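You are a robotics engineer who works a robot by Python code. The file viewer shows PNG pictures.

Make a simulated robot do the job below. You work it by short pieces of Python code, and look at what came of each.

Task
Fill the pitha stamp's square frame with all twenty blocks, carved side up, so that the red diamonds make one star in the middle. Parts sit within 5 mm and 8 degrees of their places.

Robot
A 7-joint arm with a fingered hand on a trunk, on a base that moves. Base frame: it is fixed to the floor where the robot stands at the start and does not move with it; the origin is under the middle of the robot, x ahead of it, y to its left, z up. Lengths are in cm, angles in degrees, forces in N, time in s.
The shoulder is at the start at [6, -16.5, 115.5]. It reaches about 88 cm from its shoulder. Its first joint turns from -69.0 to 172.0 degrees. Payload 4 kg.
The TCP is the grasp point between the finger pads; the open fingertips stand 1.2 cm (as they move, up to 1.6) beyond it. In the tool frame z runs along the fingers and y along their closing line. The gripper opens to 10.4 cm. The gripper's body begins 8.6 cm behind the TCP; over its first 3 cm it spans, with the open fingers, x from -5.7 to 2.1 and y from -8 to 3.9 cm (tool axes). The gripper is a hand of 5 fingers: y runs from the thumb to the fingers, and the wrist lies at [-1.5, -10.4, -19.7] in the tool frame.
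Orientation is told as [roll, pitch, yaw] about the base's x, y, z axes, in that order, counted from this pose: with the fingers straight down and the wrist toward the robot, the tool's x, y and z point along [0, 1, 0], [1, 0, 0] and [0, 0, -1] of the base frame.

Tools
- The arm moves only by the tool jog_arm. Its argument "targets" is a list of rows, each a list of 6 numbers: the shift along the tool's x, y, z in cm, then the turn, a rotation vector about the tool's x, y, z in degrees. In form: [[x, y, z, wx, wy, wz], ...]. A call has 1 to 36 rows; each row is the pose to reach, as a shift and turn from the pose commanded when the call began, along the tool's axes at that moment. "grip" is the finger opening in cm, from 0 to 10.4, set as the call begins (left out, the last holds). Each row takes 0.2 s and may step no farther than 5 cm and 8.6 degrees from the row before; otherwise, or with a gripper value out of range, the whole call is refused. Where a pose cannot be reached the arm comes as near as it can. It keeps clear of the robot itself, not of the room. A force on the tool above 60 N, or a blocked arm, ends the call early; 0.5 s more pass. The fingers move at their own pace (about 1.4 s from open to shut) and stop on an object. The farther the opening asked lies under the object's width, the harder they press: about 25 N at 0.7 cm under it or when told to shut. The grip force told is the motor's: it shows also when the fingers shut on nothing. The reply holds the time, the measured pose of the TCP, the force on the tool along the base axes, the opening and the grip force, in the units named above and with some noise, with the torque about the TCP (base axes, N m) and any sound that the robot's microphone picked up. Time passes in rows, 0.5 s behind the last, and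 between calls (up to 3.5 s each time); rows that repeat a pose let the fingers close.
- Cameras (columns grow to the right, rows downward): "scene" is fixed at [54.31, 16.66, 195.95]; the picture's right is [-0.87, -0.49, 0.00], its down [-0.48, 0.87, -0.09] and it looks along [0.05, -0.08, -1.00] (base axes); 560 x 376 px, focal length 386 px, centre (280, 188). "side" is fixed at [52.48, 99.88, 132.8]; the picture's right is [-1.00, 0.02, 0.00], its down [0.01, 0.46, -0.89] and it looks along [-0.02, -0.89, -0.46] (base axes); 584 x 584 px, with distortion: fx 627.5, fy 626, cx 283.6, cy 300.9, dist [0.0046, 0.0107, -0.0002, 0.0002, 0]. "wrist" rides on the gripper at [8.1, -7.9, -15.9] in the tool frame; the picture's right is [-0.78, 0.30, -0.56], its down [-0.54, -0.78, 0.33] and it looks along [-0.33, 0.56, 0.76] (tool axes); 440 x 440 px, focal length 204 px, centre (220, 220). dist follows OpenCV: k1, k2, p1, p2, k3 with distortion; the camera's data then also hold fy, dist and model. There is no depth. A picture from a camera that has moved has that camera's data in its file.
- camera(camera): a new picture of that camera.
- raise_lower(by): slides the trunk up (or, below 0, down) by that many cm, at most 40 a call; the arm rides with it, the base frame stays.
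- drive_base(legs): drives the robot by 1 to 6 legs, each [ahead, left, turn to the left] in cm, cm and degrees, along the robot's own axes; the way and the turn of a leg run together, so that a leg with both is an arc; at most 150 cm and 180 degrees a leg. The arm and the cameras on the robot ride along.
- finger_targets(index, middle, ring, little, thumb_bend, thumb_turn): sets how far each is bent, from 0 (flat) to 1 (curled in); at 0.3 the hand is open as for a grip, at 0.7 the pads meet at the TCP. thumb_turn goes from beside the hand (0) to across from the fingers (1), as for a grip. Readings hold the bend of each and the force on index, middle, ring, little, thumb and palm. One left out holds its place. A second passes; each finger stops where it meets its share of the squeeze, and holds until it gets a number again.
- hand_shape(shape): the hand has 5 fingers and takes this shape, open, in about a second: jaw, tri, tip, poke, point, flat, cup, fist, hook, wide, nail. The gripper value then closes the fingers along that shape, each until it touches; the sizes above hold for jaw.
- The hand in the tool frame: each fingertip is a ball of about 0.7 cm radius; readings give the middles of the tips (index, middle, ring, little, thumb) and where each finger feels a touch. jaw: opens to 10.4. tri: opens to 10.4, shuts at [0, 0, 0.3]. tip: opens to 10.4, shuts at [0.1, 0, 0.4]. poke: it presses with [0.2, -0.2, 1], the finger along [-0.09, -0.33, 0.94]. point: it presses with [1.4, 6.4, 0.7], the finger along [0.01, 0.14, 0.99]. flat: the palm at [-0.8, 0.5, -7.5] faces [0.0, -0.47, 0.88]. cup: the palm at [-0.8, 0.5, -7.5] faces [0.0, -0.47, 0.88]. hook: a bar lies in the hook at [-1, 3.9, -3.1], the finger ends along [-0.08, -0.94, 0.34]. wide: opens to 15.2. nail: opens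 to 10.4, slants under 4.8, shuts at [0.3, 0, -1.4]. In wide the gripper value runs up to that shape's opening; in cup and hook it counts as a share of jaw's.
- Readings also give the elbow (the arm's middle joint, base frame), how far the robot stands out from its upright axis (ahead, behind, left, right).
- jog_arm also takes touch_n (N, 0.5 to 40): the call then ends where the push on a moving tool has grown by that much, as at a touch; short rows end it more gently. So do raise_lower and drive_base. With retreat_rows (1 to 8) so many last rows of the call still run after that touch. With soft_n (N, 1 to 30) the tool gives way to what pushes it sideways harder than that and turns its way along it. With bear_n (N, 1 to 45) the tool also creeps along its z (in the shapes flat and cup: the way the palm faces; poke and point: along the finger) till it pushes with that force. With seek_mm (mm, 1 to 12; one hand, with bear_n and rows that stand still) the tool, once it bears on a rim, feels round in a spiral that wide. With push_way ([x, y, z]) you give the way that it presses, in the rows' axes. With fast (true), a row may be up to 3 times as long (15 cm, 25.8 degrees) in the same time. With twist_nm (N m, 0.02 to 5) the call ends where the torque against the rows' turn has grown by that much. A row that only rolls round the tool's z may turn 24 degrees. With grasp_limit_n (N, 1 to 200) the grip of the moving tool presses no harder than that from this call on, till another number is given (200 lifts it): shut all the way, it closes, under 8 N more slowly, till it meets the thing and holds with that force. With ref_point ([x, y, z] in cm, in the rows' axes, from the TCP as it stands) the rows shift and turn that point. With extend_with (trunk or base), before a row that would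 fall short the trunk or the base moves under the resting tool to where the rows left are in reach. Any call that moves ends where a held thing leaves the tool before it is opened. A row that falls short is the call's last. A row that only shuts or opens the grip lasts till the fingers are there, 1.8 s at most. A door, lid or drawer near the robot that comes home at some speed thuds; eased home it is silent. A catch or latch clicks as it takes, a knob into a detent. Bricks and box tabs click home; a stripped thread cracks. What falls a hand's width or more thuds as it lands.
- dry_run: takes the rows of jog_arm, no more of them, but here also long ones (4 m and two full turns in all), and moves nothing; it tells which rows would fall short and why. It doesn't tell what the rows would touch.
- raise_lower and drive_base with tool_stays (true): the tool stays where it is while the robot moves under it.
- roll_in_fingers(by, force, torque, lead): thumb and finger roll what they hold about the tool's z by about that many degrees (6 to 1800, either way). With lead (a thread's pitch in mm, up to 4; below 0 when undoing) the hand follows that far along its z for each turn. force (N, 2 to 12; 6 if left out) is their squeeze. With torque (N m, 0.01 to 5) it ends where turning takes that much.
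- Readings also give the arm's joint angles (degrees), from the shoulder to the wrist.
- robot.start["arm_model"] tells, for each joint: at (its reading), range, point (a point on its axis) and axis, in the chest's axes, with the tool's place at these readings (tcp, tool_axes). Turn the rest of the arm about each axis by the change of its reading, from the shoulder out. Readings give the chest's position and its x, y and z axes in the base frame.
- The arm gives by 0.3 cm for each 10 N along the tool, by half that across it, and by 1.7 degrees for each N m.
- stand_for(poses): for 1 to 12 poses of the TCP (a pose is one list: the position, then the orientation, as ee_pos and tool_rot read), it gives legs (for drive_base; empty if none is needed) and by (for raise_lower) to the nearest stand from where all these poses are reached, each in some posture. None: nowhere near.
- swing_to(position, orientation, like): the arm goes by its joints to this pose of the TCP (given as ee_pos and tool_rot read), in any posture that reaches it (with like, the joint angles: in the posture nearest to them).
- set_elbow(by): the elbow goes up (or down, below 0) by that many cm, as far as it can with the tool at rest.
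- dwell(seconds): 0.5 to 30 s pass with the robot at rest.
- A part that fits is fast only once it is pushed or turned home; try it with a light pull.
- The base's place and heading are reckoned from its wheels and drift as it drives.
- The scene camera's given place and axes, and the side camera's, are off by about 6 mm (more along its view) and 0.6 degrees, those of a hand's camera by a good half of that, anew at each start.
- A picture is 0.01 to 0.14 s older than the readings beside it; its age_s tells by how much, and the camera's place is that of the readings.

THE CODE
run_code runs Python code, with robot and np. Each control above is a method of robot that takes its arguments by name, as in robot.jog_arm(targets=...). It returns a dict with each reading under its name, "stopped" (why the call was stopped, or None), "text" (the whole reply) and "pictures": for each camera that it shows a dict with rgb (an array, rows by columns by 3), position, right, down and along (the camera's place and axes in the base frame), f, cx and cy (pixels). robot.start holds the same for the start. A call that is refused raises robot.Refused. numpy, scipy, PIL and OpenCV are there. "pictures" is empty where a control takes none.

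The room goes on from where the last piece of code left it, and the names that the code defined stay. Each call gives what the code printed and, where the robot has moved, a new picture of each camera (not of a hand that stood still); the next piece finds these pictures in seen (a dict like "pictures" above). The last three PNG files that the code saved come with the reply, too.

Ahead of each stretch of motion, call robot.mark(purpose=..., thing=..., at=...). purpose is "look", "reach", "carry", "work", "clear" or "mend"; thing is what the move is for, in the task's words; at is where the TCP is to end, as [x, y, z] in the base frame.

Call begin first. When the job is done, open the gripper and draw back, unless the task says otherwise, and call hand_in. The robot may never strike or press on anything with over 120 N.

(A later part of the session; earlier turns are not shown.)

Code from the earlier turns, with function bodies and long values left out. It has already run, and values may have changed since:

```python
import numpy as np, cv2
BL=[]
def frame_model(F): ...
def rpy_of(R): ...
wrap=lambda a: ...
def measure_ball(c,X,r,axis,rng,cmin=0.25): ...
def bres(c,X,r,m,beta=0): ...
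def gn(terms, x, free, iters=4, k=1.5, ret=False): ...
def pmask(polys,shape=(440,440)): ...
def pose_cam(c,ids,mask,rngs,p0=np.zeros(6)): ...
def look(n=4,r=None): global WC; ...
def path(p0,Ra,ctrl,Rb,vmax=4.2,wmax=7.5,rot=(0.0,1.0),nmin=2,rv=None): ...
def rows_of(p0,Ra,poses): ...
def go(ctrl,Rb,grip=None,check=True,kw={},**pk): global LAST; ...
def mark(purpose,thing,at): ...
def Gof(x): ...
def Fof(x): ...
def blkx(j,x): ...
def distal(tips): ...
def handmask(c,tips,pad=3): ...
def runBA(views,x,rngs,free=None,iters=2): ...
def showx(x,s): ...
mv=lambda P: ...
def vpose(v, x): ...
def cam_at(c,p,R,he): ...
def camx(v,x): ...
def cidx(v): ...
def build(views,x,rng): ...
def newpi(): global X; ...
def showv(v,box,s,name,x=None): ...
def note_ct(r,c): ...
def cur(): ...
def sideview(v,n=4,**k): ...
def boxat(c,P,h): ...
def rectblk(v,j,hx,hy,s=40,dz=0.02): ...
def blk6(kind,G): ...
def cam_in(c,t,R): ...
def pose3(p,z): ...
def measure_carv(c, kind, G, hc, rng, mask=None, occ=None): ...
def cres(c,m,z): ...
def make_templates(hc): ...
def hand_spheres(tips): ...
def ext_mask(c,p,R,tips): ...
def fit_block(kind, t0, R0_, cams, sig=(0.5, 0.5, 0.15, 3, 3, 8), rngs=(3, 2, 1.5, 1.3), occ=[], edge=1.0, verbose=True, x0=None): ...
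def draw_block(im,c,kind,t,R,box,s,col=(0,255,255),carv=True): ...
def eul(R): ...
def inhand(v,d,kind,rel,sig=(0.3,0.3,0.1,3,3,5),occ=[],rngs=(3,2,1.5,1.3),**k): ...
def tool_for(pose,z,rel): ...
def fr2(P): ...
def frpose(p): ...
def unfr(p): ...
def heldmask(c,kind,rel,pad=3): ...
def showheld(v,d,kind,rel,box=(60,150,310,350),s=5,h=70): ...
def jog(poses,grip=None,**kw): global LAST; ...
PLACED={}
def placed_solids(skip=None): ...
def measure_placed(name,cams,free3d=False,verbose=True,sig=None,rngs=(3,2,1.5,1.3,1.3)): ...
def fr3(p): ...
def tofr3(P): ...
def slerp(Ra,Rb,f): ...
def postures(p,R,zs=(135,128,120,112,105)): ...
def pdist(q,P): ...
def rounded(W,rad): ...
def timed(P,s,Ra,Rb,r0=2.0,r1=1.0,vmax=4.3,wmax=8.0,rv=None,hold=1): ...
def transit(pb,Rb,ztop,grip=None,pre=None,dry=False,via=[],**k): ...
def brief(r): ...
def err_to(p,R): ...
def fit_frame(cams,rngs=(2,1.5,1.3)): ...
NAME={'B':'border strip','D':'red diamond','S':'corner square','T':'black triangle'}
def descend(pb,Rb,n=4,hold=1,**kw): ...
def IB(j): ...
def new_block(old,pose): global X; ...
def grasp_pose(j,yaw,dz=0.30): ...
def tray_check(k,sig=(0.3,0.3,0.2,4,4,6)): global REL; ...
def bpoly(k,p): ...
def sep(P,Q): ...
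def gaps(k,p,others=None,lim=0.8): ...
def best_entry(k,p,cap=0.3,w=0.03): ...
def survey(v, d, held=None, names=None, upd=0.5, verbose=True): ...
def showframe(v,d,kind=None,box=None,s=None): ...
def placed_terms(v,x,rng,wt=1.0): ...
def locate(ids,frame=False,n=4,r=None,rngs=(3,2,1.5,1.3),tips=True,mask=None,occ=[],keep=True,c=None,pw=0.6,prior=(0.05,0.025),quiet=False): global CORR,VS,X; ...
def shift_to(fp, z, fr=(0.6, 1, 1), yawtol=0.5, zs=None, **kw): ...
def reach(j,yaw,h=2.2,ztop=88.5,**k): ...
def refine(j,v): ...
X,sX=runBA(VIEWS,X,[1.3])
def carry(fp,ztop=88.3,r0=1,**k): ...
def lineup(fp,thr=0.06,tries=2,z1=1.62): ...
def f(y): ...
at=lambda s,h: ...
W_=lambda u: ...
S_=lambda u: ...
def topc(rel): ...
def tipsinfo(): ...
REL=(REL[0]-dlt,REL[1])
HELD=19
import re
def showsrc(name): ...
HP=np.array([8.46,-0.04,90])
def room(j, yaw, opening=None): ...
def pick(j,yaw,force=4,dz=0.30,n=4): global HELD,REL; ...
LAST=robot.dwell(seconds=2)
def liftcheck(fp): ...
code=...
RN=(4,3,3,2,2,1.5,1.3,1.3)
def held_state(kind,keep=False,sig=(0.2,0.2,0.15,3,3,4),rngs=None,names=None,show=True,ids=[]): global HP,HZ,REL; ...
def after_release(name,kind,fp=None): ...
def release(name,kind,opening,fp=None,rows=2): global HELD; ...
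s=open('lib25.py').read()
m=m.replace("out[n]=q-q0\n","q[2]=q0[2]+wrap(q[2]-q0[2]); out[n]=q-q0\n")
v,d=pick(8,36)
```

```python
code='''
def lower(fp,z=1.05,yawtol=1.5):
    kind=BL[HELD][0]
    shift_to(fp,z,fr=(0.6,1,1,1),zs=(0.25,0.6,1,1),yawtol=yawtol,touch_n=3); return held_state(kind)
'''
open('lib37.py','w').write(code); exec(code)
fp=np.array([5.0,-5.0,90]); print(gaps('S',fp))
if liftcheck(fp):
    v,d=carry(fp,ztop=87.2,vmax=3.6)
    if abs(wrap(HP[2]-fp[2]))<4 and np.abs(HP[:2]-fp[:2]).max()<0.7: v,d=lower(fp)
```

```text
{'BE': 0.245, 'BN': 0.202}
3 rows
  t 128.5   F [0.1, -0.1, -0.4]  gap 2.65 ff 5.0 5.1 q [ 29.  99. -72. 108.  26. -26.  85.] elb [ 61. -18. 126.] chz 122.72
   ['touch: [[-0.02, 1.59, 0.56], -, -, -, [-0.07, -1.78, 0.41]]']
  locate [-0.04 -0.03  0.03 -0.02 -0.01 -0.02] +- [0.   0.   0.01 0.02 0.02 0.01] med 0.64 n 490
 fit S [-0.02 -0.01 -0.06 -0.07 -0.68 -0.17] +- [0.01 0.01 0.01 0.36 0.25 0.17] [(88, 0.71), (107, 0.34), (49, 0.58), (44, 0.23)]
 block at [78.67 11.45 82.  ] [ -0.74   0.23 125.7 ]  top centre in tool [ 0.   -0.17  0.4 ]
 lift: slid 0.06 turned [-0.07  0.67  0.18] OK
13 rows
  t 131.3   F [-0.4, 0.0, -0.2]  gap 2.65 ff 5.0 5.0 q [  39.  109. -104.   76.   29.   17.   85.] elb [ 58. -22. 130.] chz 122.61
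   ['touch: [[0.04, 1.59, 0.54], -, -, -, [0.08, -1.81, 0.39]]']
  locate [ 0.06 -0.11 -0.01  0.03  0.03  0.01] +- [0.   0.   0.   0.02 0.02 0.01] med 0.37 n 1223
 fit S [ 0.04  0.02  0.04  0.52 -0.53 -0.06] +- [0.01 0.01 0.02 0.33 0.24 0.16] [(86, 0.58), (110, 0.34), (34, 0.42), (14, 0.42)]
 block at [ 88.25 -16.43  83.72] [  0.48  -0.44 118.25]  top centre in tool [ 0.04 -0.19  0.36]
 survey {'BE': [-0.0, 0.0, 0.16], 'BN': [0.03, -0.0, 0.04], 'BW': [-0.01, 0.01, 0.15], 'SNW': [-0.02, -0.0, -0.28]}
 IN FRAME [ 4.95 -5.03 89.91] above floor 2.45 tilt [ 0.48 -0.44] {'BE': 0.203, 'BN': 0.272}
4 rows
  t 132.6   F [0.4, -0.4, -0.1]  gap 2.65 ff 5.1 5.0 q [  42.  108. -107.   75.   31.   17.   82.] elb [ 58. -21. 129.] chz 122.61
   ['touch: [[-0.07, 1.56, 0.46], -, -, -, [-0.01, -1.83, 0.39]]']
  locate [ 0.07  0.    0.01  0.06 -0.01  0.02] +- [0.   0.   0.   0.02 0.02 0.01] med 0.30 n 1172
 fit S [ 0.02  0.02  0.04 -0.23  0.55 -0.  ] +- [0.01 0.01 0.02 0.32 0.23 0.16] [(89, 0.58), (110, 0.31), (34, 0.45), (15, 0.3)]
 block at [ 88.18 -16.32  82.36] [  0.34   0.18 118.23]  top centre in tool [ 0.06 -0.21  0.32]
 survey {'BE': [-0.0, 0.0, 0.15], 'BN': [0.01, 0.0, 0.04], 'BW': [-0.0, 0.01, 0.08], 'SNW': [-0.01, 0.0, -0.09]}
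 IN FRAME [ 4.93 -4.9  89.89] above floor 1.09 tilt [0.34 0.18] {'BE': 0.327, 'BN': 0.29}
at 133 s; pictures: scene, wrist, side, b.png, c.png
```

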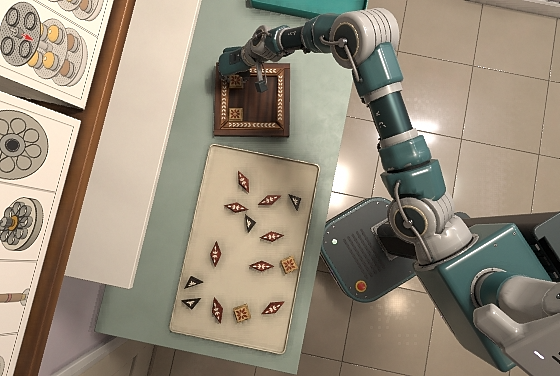

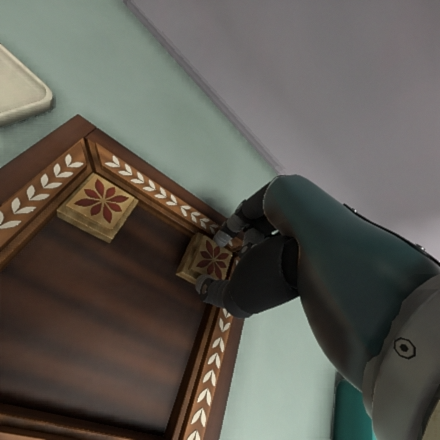

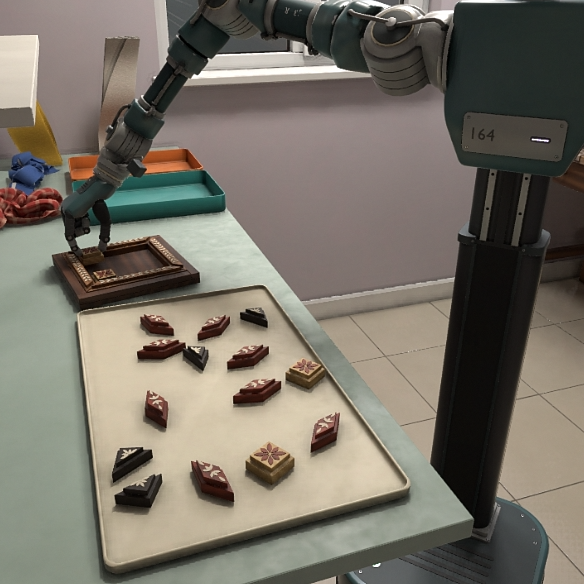

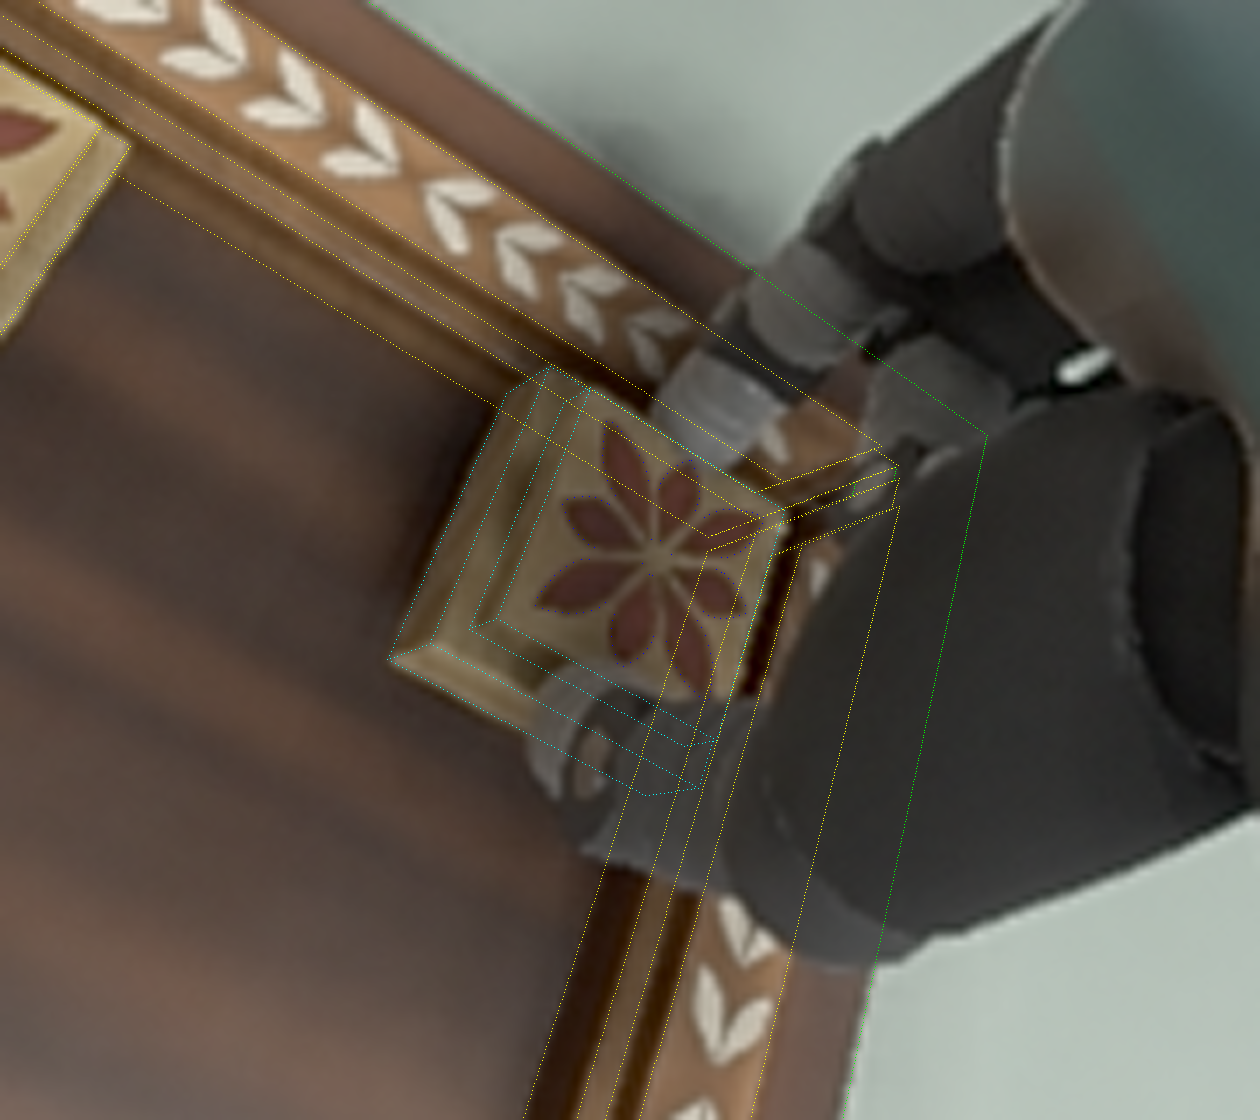

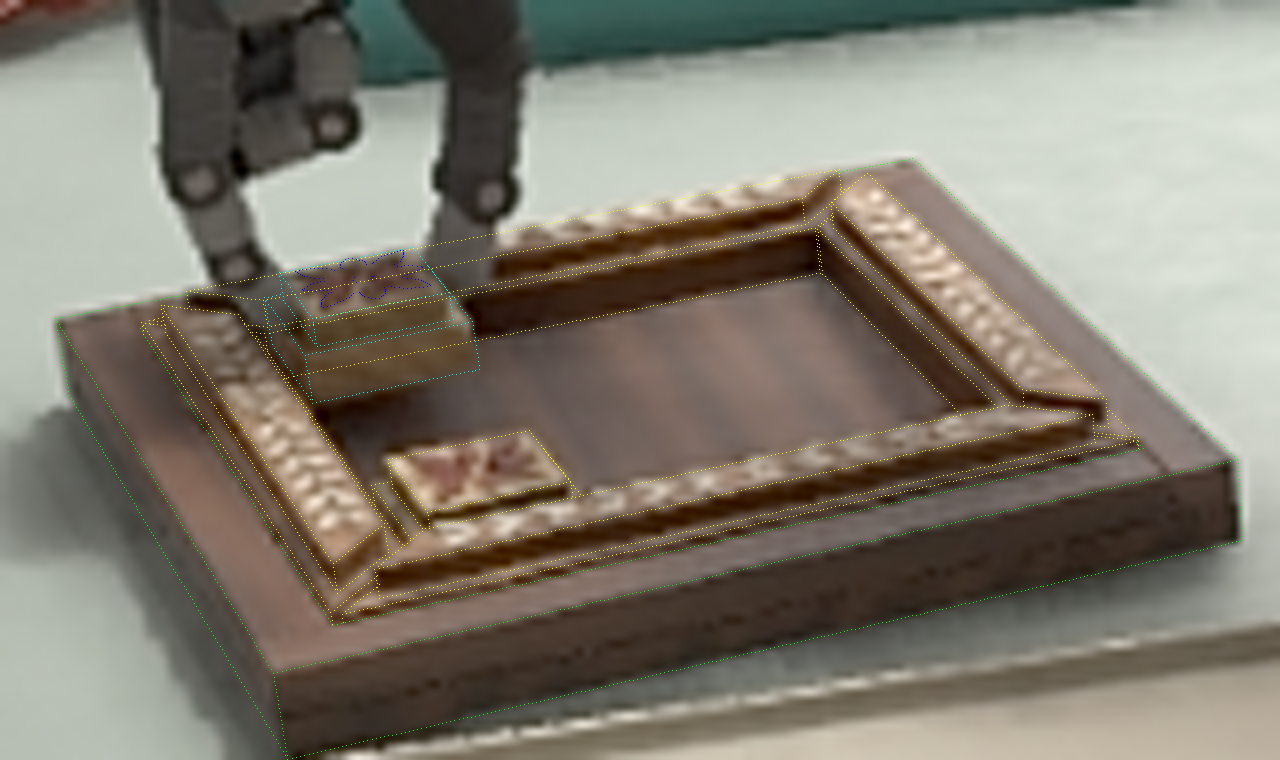

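```python
shift_to([5.2,-5.2,90],0.97,fr=(0.6,1,1),zs=(0.5,1,1),yawtol=2); v,d=held_state('S',show=False)
v,d=release('SEN','S',3.7); print(LAST['finger forces'],LAST['fingertips'][0],LAST['fingertips'][4])
```

```text
3 rows
  t 133.3   F [0.2, -0.1, -0.8]  gap 2.65 ff 5.2 5.0 q [  42.  107. -107.   73.   31.   18.   83.] elb [ 58. -21. 128.] chz 122.61
   ['touch: [[-0.02, 1.62, 0.52], -, -, -, [0.01, -1.95, 0.44]]']
  locate [ 0.03  0.01  0.12  0.01 -0.02  0.01] +- [0.   0.   0.   0.02 0.02 0.01] med 0.25 n 1135
 fit S [ 0.02  0.03  0.05 -0.37  0.21  0.02] +- [0.01 0.01 0.02 0.31 0.23 0.16] [(88, 0.51), (110, 0.29), (30, 0.64), (12, 0.31)]
 block at [ 88.45 -16.42  82.22] [ -0.    -0.2  118.25]  top centre in tool [ 0.08 -0.23  0.27]
 survey {'BE': [-0.0, 0.0, 0.07], 'BN': [0.01, -0.0, 0.01], 'BW': [-0.0, -0.0, 0.15], 'SNW': [-0.01, 0.0, -0.0]}
 IN FRAME [ 5.13 -5.12 89.91] above floor 0.95 tilt [-0.  -0.2] {'BE': 0.1, 'BN': 0.103}
2 rows
  t 134.8   F [-1.6, -1.3, 3.3] [-0.77, -0.26, 0.76] gap 3.76 ff 2.7 0.0 q [  42.  107. -107.   73.   32.   18.   83.] elb [ 58. -21. 128.] chz 122.81
   ['touch: [[0.41, 2.92, 1.32], -, -, -, -]']
  locate [ 0.07 -0.02  0.02  0.06 -0.02 -0.02] +- [0.   0.   0.   0.02 0.02 0.01] med 0.26 n 1139
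 fit S [ 0.01  0.01  0.03 -0.61  1.11  0.  ] +- [0.01 0.01 0.02 0.29 0.3  0.16] [(122, 0.48), (122, 0.28), (40, 0.33), (21, 0.19)]
 PLACED SEN [ 4.97 -5.18 90.13] free fit: z 0.03 tilt [-0.61  1.11] {'BE': 0.045, 'BN': 0.254}
 survey {'BE': [-0.0, -0.01, -0.04], 'BN': [0.01, 0.0, 0.04], 'BW': [-0.0, 0.01, 0.03], 'SNW': [-0.0, 0.01, -0.02]}
[2.7, 0.1, 0.0, 0.0, 0.0, 0.1] [0.08, 2.66, 0.39] [0.0, -2.78, 0.26]
at 135 s; pictures: scene, wrist, side, b.png, c.png
```

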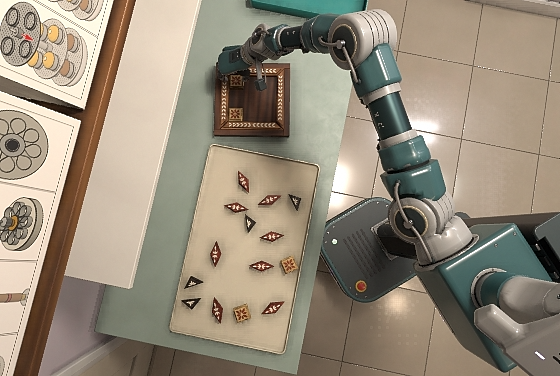

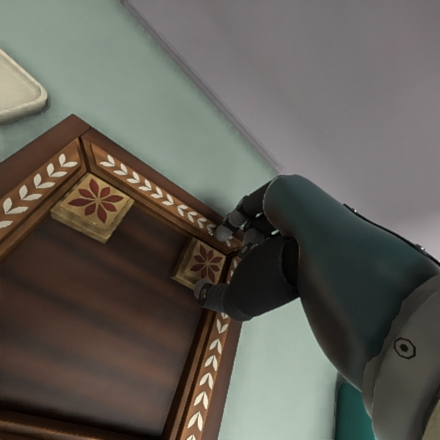

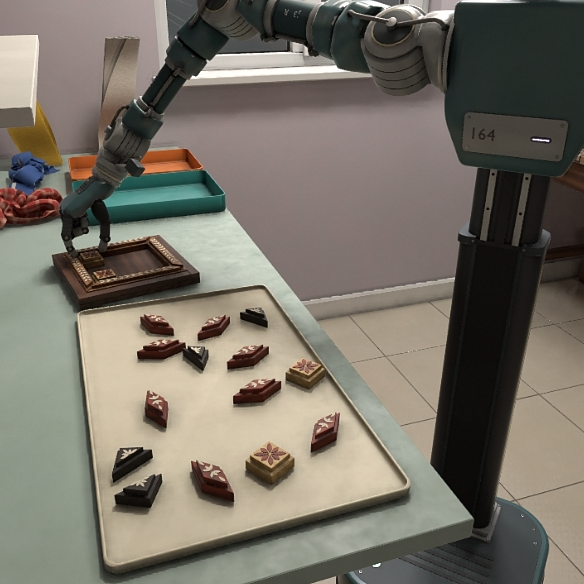

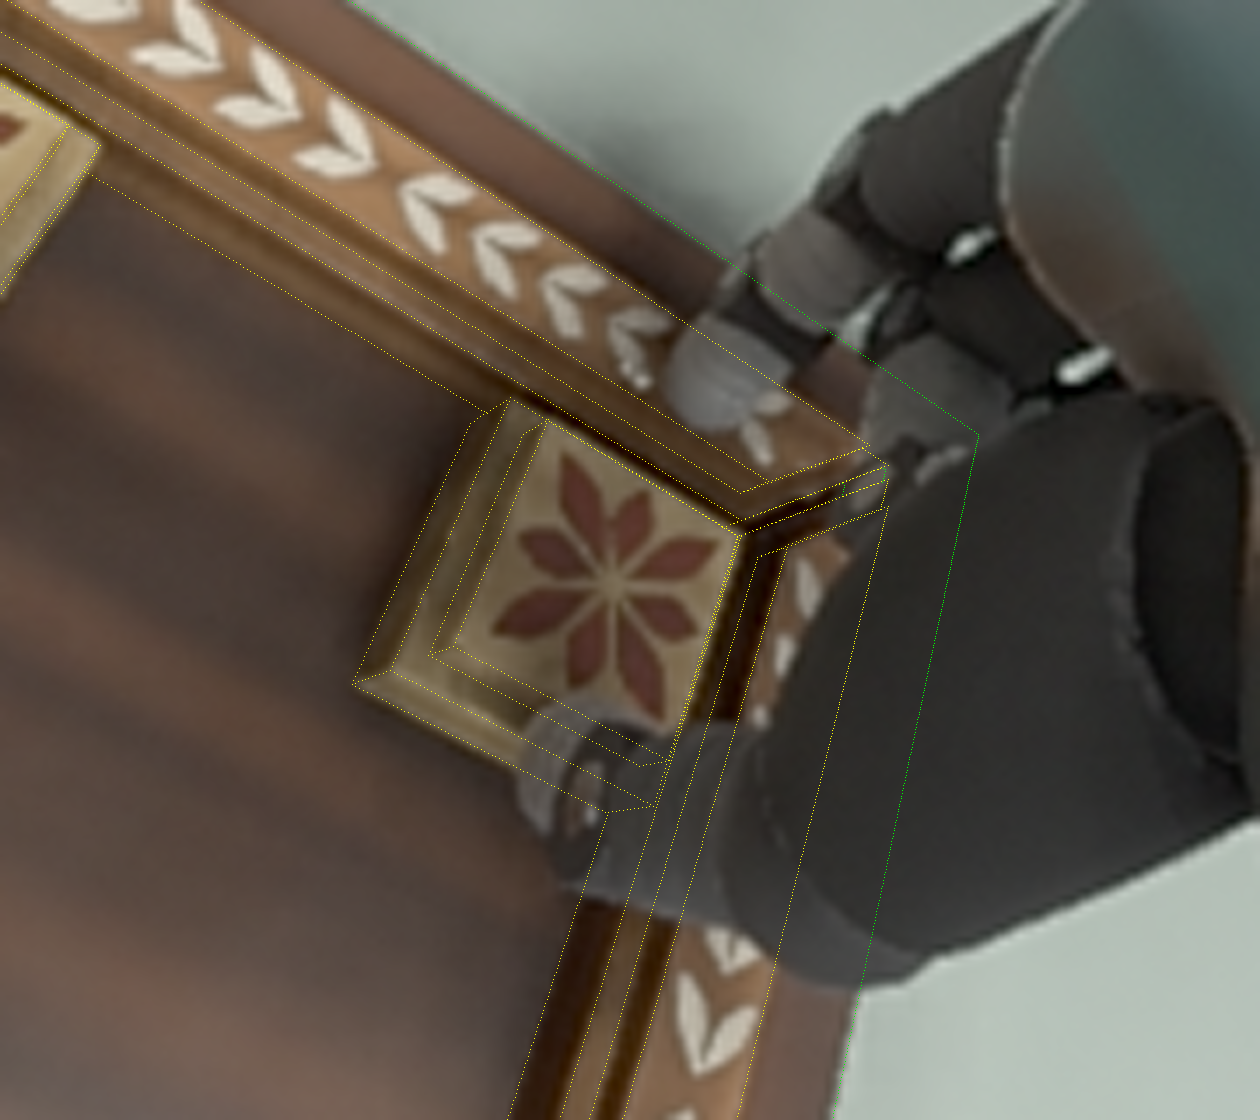

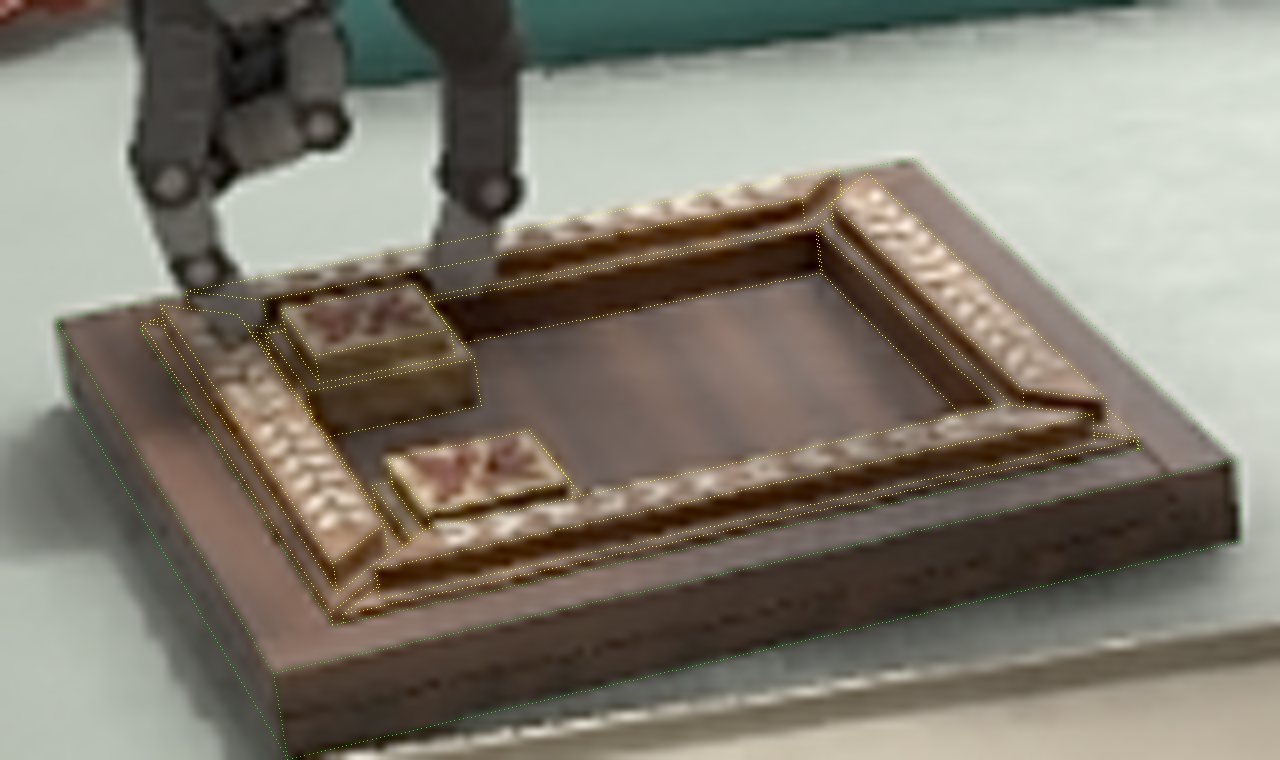

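```python
v=reach(11,49); refine(11,v); v,d=pick(11,49); print(LAST['touch'])
```

```text
21 rows
  t 139.5   F [0.5, -0.3, 0.6]  gap 4.99 ff 0.0 0.0 q [ 50.  46. -75. 112.  22. -79.  80.] elb [ 62.   6. 107.] chz 122.8
  locate [-0.08 -0.09  0.   -0.   -0.02 -0.08] +- [0.   0.   0.01 0.02 0.02 0.01] med 0.65 n 553
  error in tool axes [0.27 0.2  0.46] [ 0.42 -0.29  0.08]
  refine 11 [-0.03  0.01 -0.28]
5 rows
  t 140.6   F [-0.3, -0.4, 0.5]  gap 4.99 ff 0.1 0.0 q [ 48.  46. -75. 112.  19. -76.  81.] elb [ 63.   5. 107.] chz 122.8
  locate [ 0.07  0.13 -0.09 -0.02 -0.05 -0.03] +- [0.   0.   0.01 0.02 0.02 0.01] med 0.72 n 556
  error in tool axes [-0.33  0.02  0.02] [-0.13 -0.01 -0.07]
8 rows
  t 142.5   F [-0.5, -0.4, -0.8] [0.2, 0.12, -0.19] gap 2.98 ff 3.8 4.0 q [ 48.  46. -75. 112.  19. -76.  81.] elb [ 62.   6. 107.] chz 122.8
   ['touch: [[0.05, 1.67, 0.41], -, -, -, [0.03, -1.68, 0.39]]']
  locate [ 0.09  0.15 -0.   -0.04 -0.07 -0.05] +- [0.   0.   0.01 0.02 0.02 0.02] med 0.82 n 433
  error in tool axes [ 0.02  0.03 -0.07] [-0.25  0.02 -0.12]
 fit S [-0.01 -0.14 -0.01 -0.55  0.33  0.27] +- [0.01 0.   0.01 0.31 0.25 0.15] [(85, 0.49), (116, 0.29), (66, 0.57), (96, 0.22)]
 block at [53.03 42.41 80.62] [ -0.55   0.33 138.5 ]  top centre in tool [0.02 0.   0.38]
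[-0.03, 2.15, 0.37] [-0.04, -2.36, 0.28]
[[0.05, 1.67, 0.41], None, None, None, [0.03, -1.68, 0.39]]
at 143 s; pictures: scene, wrist, side, b.png, c.png
```

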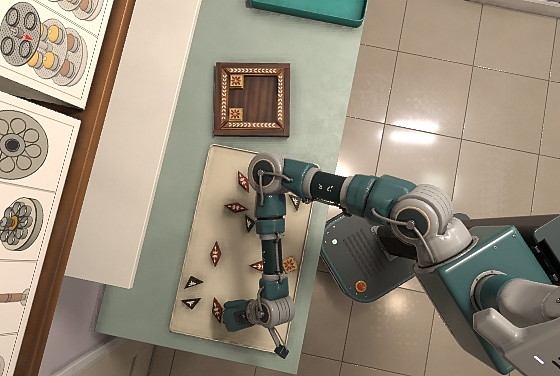

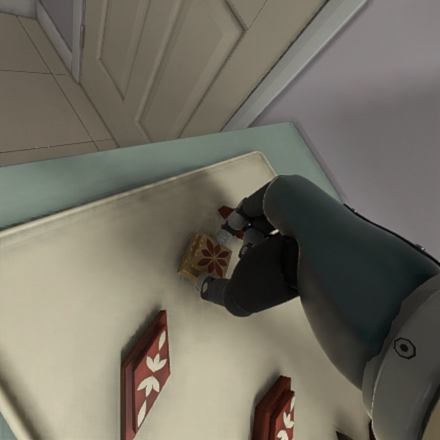

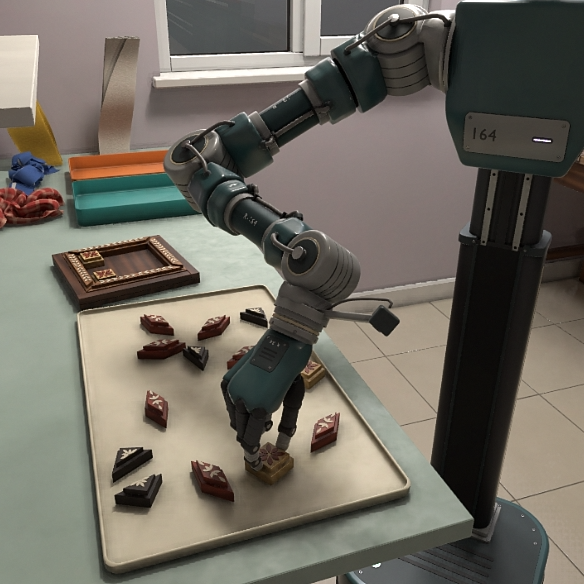

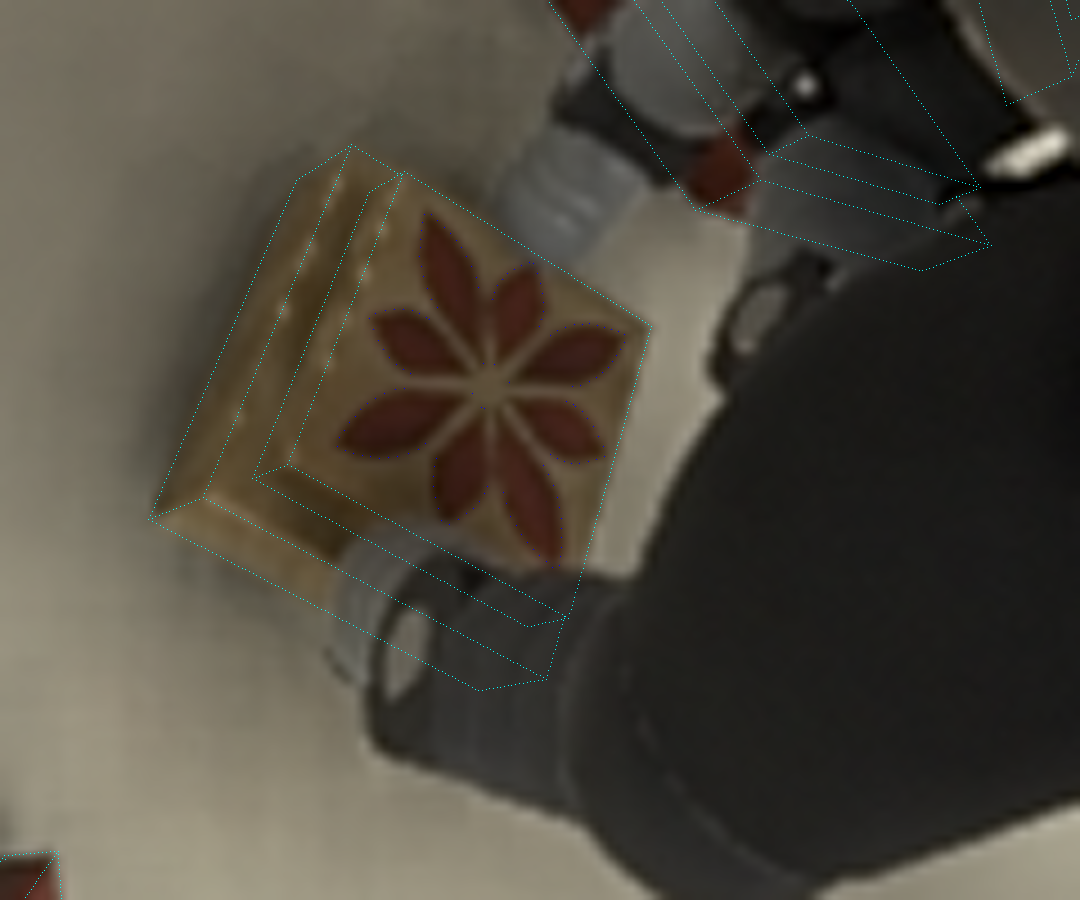

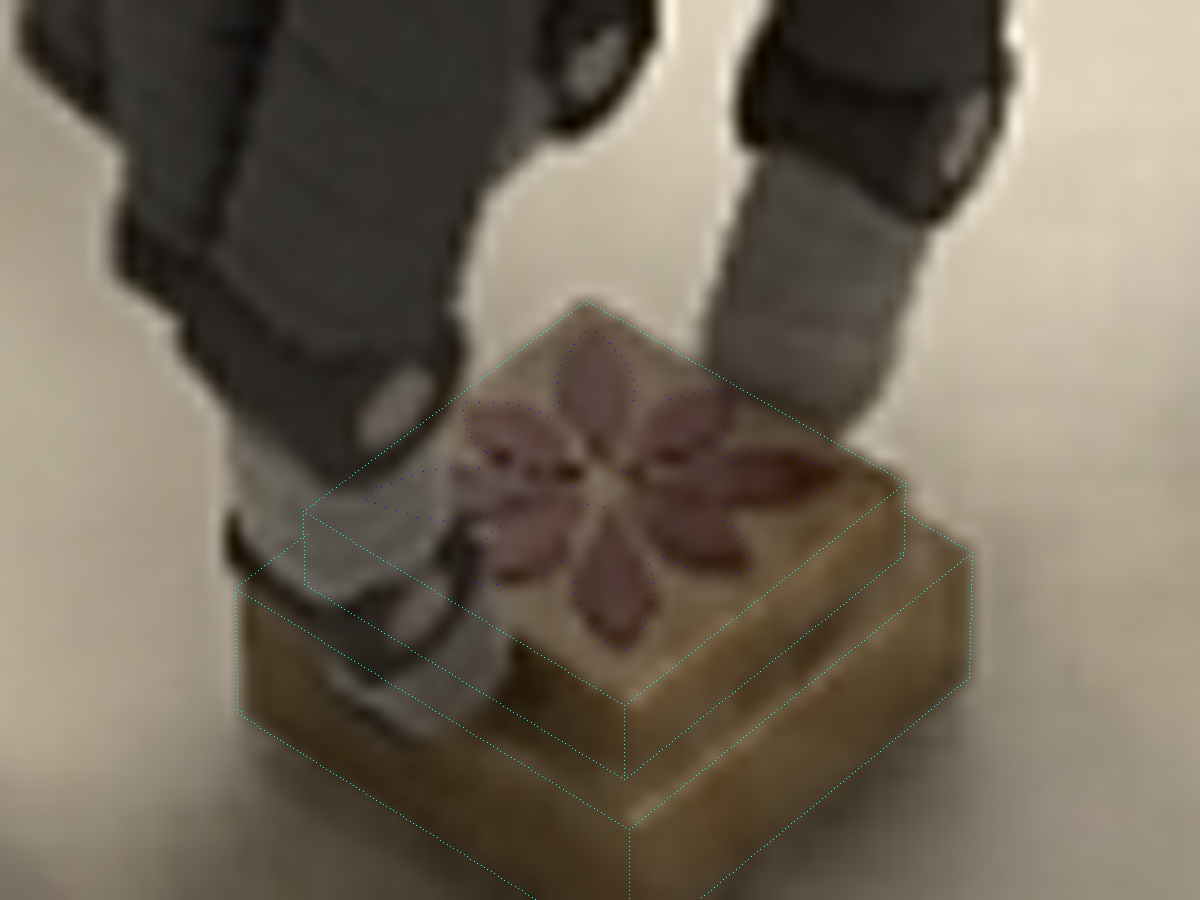

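```python
fp=np.array([-5.0,5.0,90]); print(gaps('S',fp))
if liftcheck(fp):
    v,d=carry(fp,ztop=87.4,vmax=3.8)
    if abs(wrap(HP[2]-fp[2]))<4 and np.abs(HP[:2]-fp[:2]).max()<0.7: v,d=lower(fp,1.0)
```

```text
{'BS': 0.236, 'BW': 0.199}
3 rows
  t 143.5   F [-0.2, -0.4, -0.4]  gap 2.98 ff 3.8 3.9 q [ 49.  46. -74. 113.  20. -78.  80.] elb [ 62.   5. 106.] chz 122.8
   ['touch: [[0.02, 1.7, 0.46], -, -, -, [0.01, -1.75, 0.47]]']
  locate [ 0.05  0.16 -0.02 -0.   -0.02 -0.04] +- [0.   0.   0.01 0.02 0.02 0.01] med 0.73 n 447
 fit S [-0.01  0.01  0.01 -0.68 -0.96  0.13] +- [0.   0.   0.01 0.3  0.23 0.15] [(89, 0.42), (111, 0.37), (71, 0.36), (95, 0.41)]
 block at [52.93 42.45 82.01] [ -1.17  -0.73 138.59]  top centre in tool [ 0.01 -0.    0.37]
 lift: slid -0.01 turned [-0.67  0.96 -0.12] OK
20 rows
  t 148.2   F [0.1, -0.2, 0.5]  gap 2.91 ff 3.6 3.6 q [  57.  126. -115.  110.  -16.   -6.  116.] elb [ 50. -27. 132.] chz 122.61
   ['touch: [[0.07, 1.71, 0.42], -, -, -, [-0.03, -1.74, 0.46]]']
  locate [ 0.08  0.03  0.01  0.04 -0.03  0.01] +- [0.   0.   0.01 0.02 0.02 0.01] med 0.30 n 1523
 fit S [ 0.01  0.01  0.01  0.78  0.22 -1.12] +- [0.01 0.01 0.02 0.34 0.26 0.17] [(85, 0.7), (110, 0.27), (35, 0.61), (20, 0.44)]
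 block at [ 74.48 -12.38  83.63] [  0.76   0.27 117.29]  top centre in tool [ 0.02 -0.02  0.36]
 survey {'BS': [-0.02, -0.01, -0.06], 'BN': [0.01, -0.02, -0.03], 'BW': [-0.0, -0.01, -0.27], 'SNW': [-0.01, 0.01, -0.13]}
 IN FRAME [-5.25  5.06 88.95] above floor 2.36 tilt [0.76 0.27] {'BS': -0.042, 'BW': 0.112}
4 rows
  t 149.4 stop stopped in row 4: the held thing left the tool; the commanded pose is now the measured one F [-0.1, -0.1, -0.6]  gap 1.55 ff 0.0 0.0 q [  59.  125. -117.  108.  -16.   -7.  116.] elb [ 50. -28. 131.] chz 122.61
Traceback (most recent call last):
  File "code96", line 4, in <module>
    if abs(wrap(HP[2]-fp[2]))<4 and np.abs(HP[:2]-fp[:2]).max()<0.7: v,d=lower(fp,1.0)
                                                                         ~~~~~^^^^^^^^
RuntimeError: stopped
at 149 s; pictures: scene, wrist, side, b.png, c.png
```

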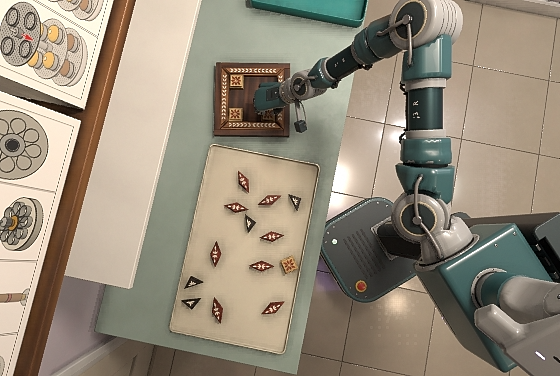

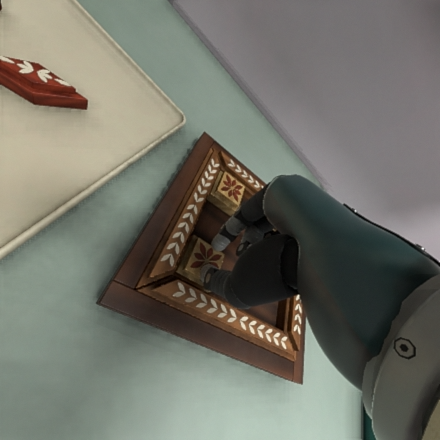

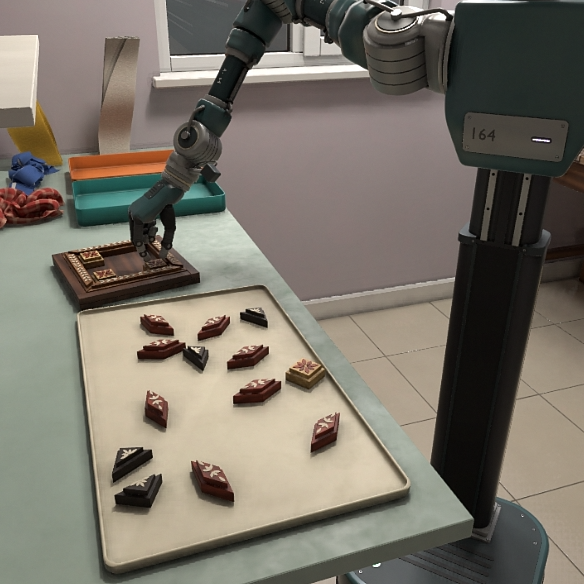

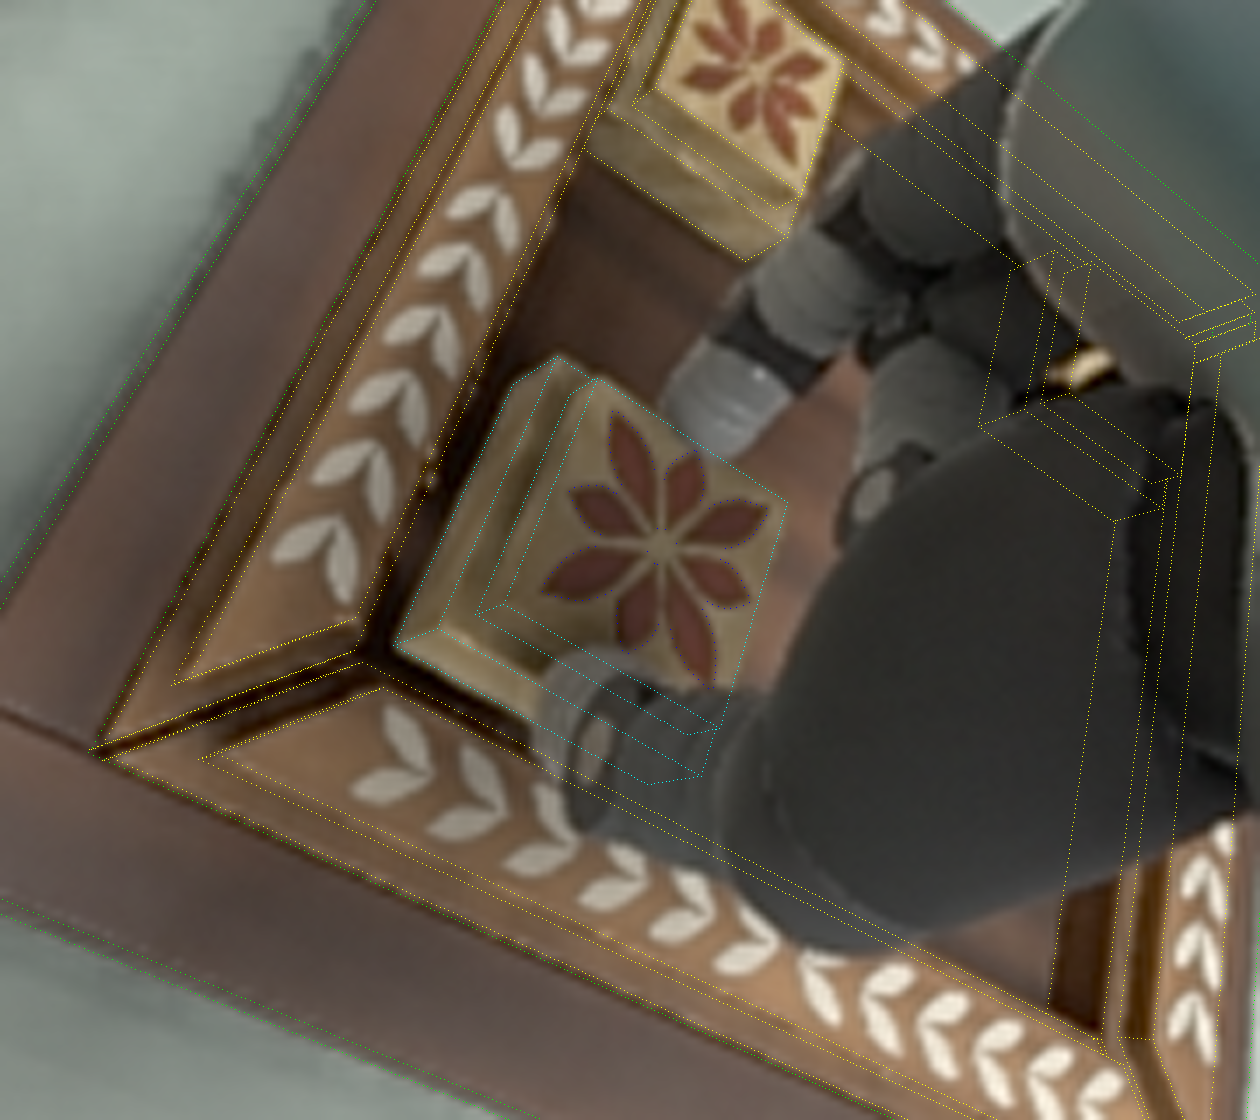

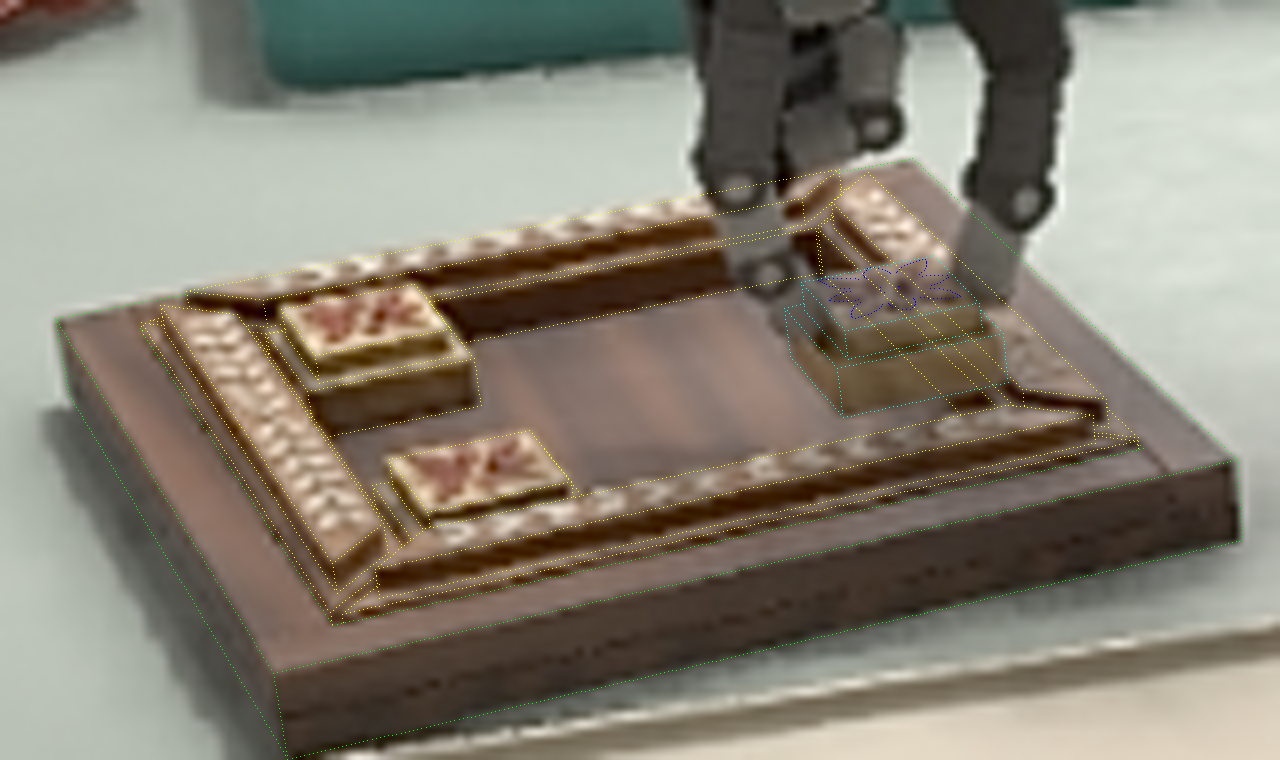

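```python
print(LAST['text']); HELD=None; LAST=robot.dwell(seconds=0.5) if False else LAST
v,d=after_release('SWS','S',fp=[-5.1,5.05,89]); p,R=cur(); print('TCP in frame',frpose(np.r_[p[:2],rpy_of(R)[2]]),p[2]-X[31])
```

```text
time: 149.4
ee_pos: [74.89, -12.27, 85.07]
tool_rot: [-0.6, -0.5, 28.1]
contact_force: [-0.1, -0.1, -0.6]
ft_torque: [-0.01, 0.01, 0.05]
finger_gap: 1.55
grip_force: 0.0
shape: tip
bend: [0.63, 0.93, 0.95, 0.96, 0.65, 1.0]
finger forces: [0.0, 0.1, 0.1, 0.1, 0.0, 0.0]
fingertips: [[-0.01, 1.5, 0.41], [-0.88, -0.4, -4.7], [-2.52, -0.72, -5.47], [-3.68, -0.83, -6.14], [-0.01, -1.5, 0.27]]
joint angles: [59.3, 124.6, -117.1, 108.5, -16.0, -6.6, 116.0]
elbow: [49.64, -27.52, 130.67]
joints allow a turn about the tool's z of: [150.0, -360.0]
trunk travel left (down, up): [-72.2, 18.8]
robot x, y, heading: [15.75, 3.82, 59.6]
stands out: [24.0, 24.0, 24.0, 65.6]
chest position: [15.94, 3.6, 122.61]
chest axes: [[0.5077, 0.8615, 0.0006], [-0.8615, 0.5077, 0.0041], [0.0033, -0.0026, 1.0]]
stopped in row 4: the held thing left the tool; the commanded pose is now the measured one
  locate [ 0.03  0.01  0.12  0.06 -0.07  0.03] +- [0.   0.   0.01 0.02 0.02 0.01] med 0.27 n 1498
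 fit S [-0.01 -0.02 -0.02 -1.94  1.18  0.44] +- [0.01 0.01 0.02 0.33 0.49 0.21] [(85, 0.36), (68, 0.32), (20, 0.31), (15, 0.28)]
 PLACED SWS [-4.94  5.02 89.41] free fit: z -0.02 tilt [-1.93  1.19] {'BS': 0.281, 'BW': 0.17}
 survey {'BS': [-0.01, -0.01, -0.05], 'BN': [0.0, -0.02, 0.07], 'BW': [-0.0, -0.0, -0.12], 'SNW': [-0.01, 0.0, 0.07]}
TCP in frame [-4.94  5.   -0.25] 3.725071150542874
at 150 s; pictures: b.png, c.png
```

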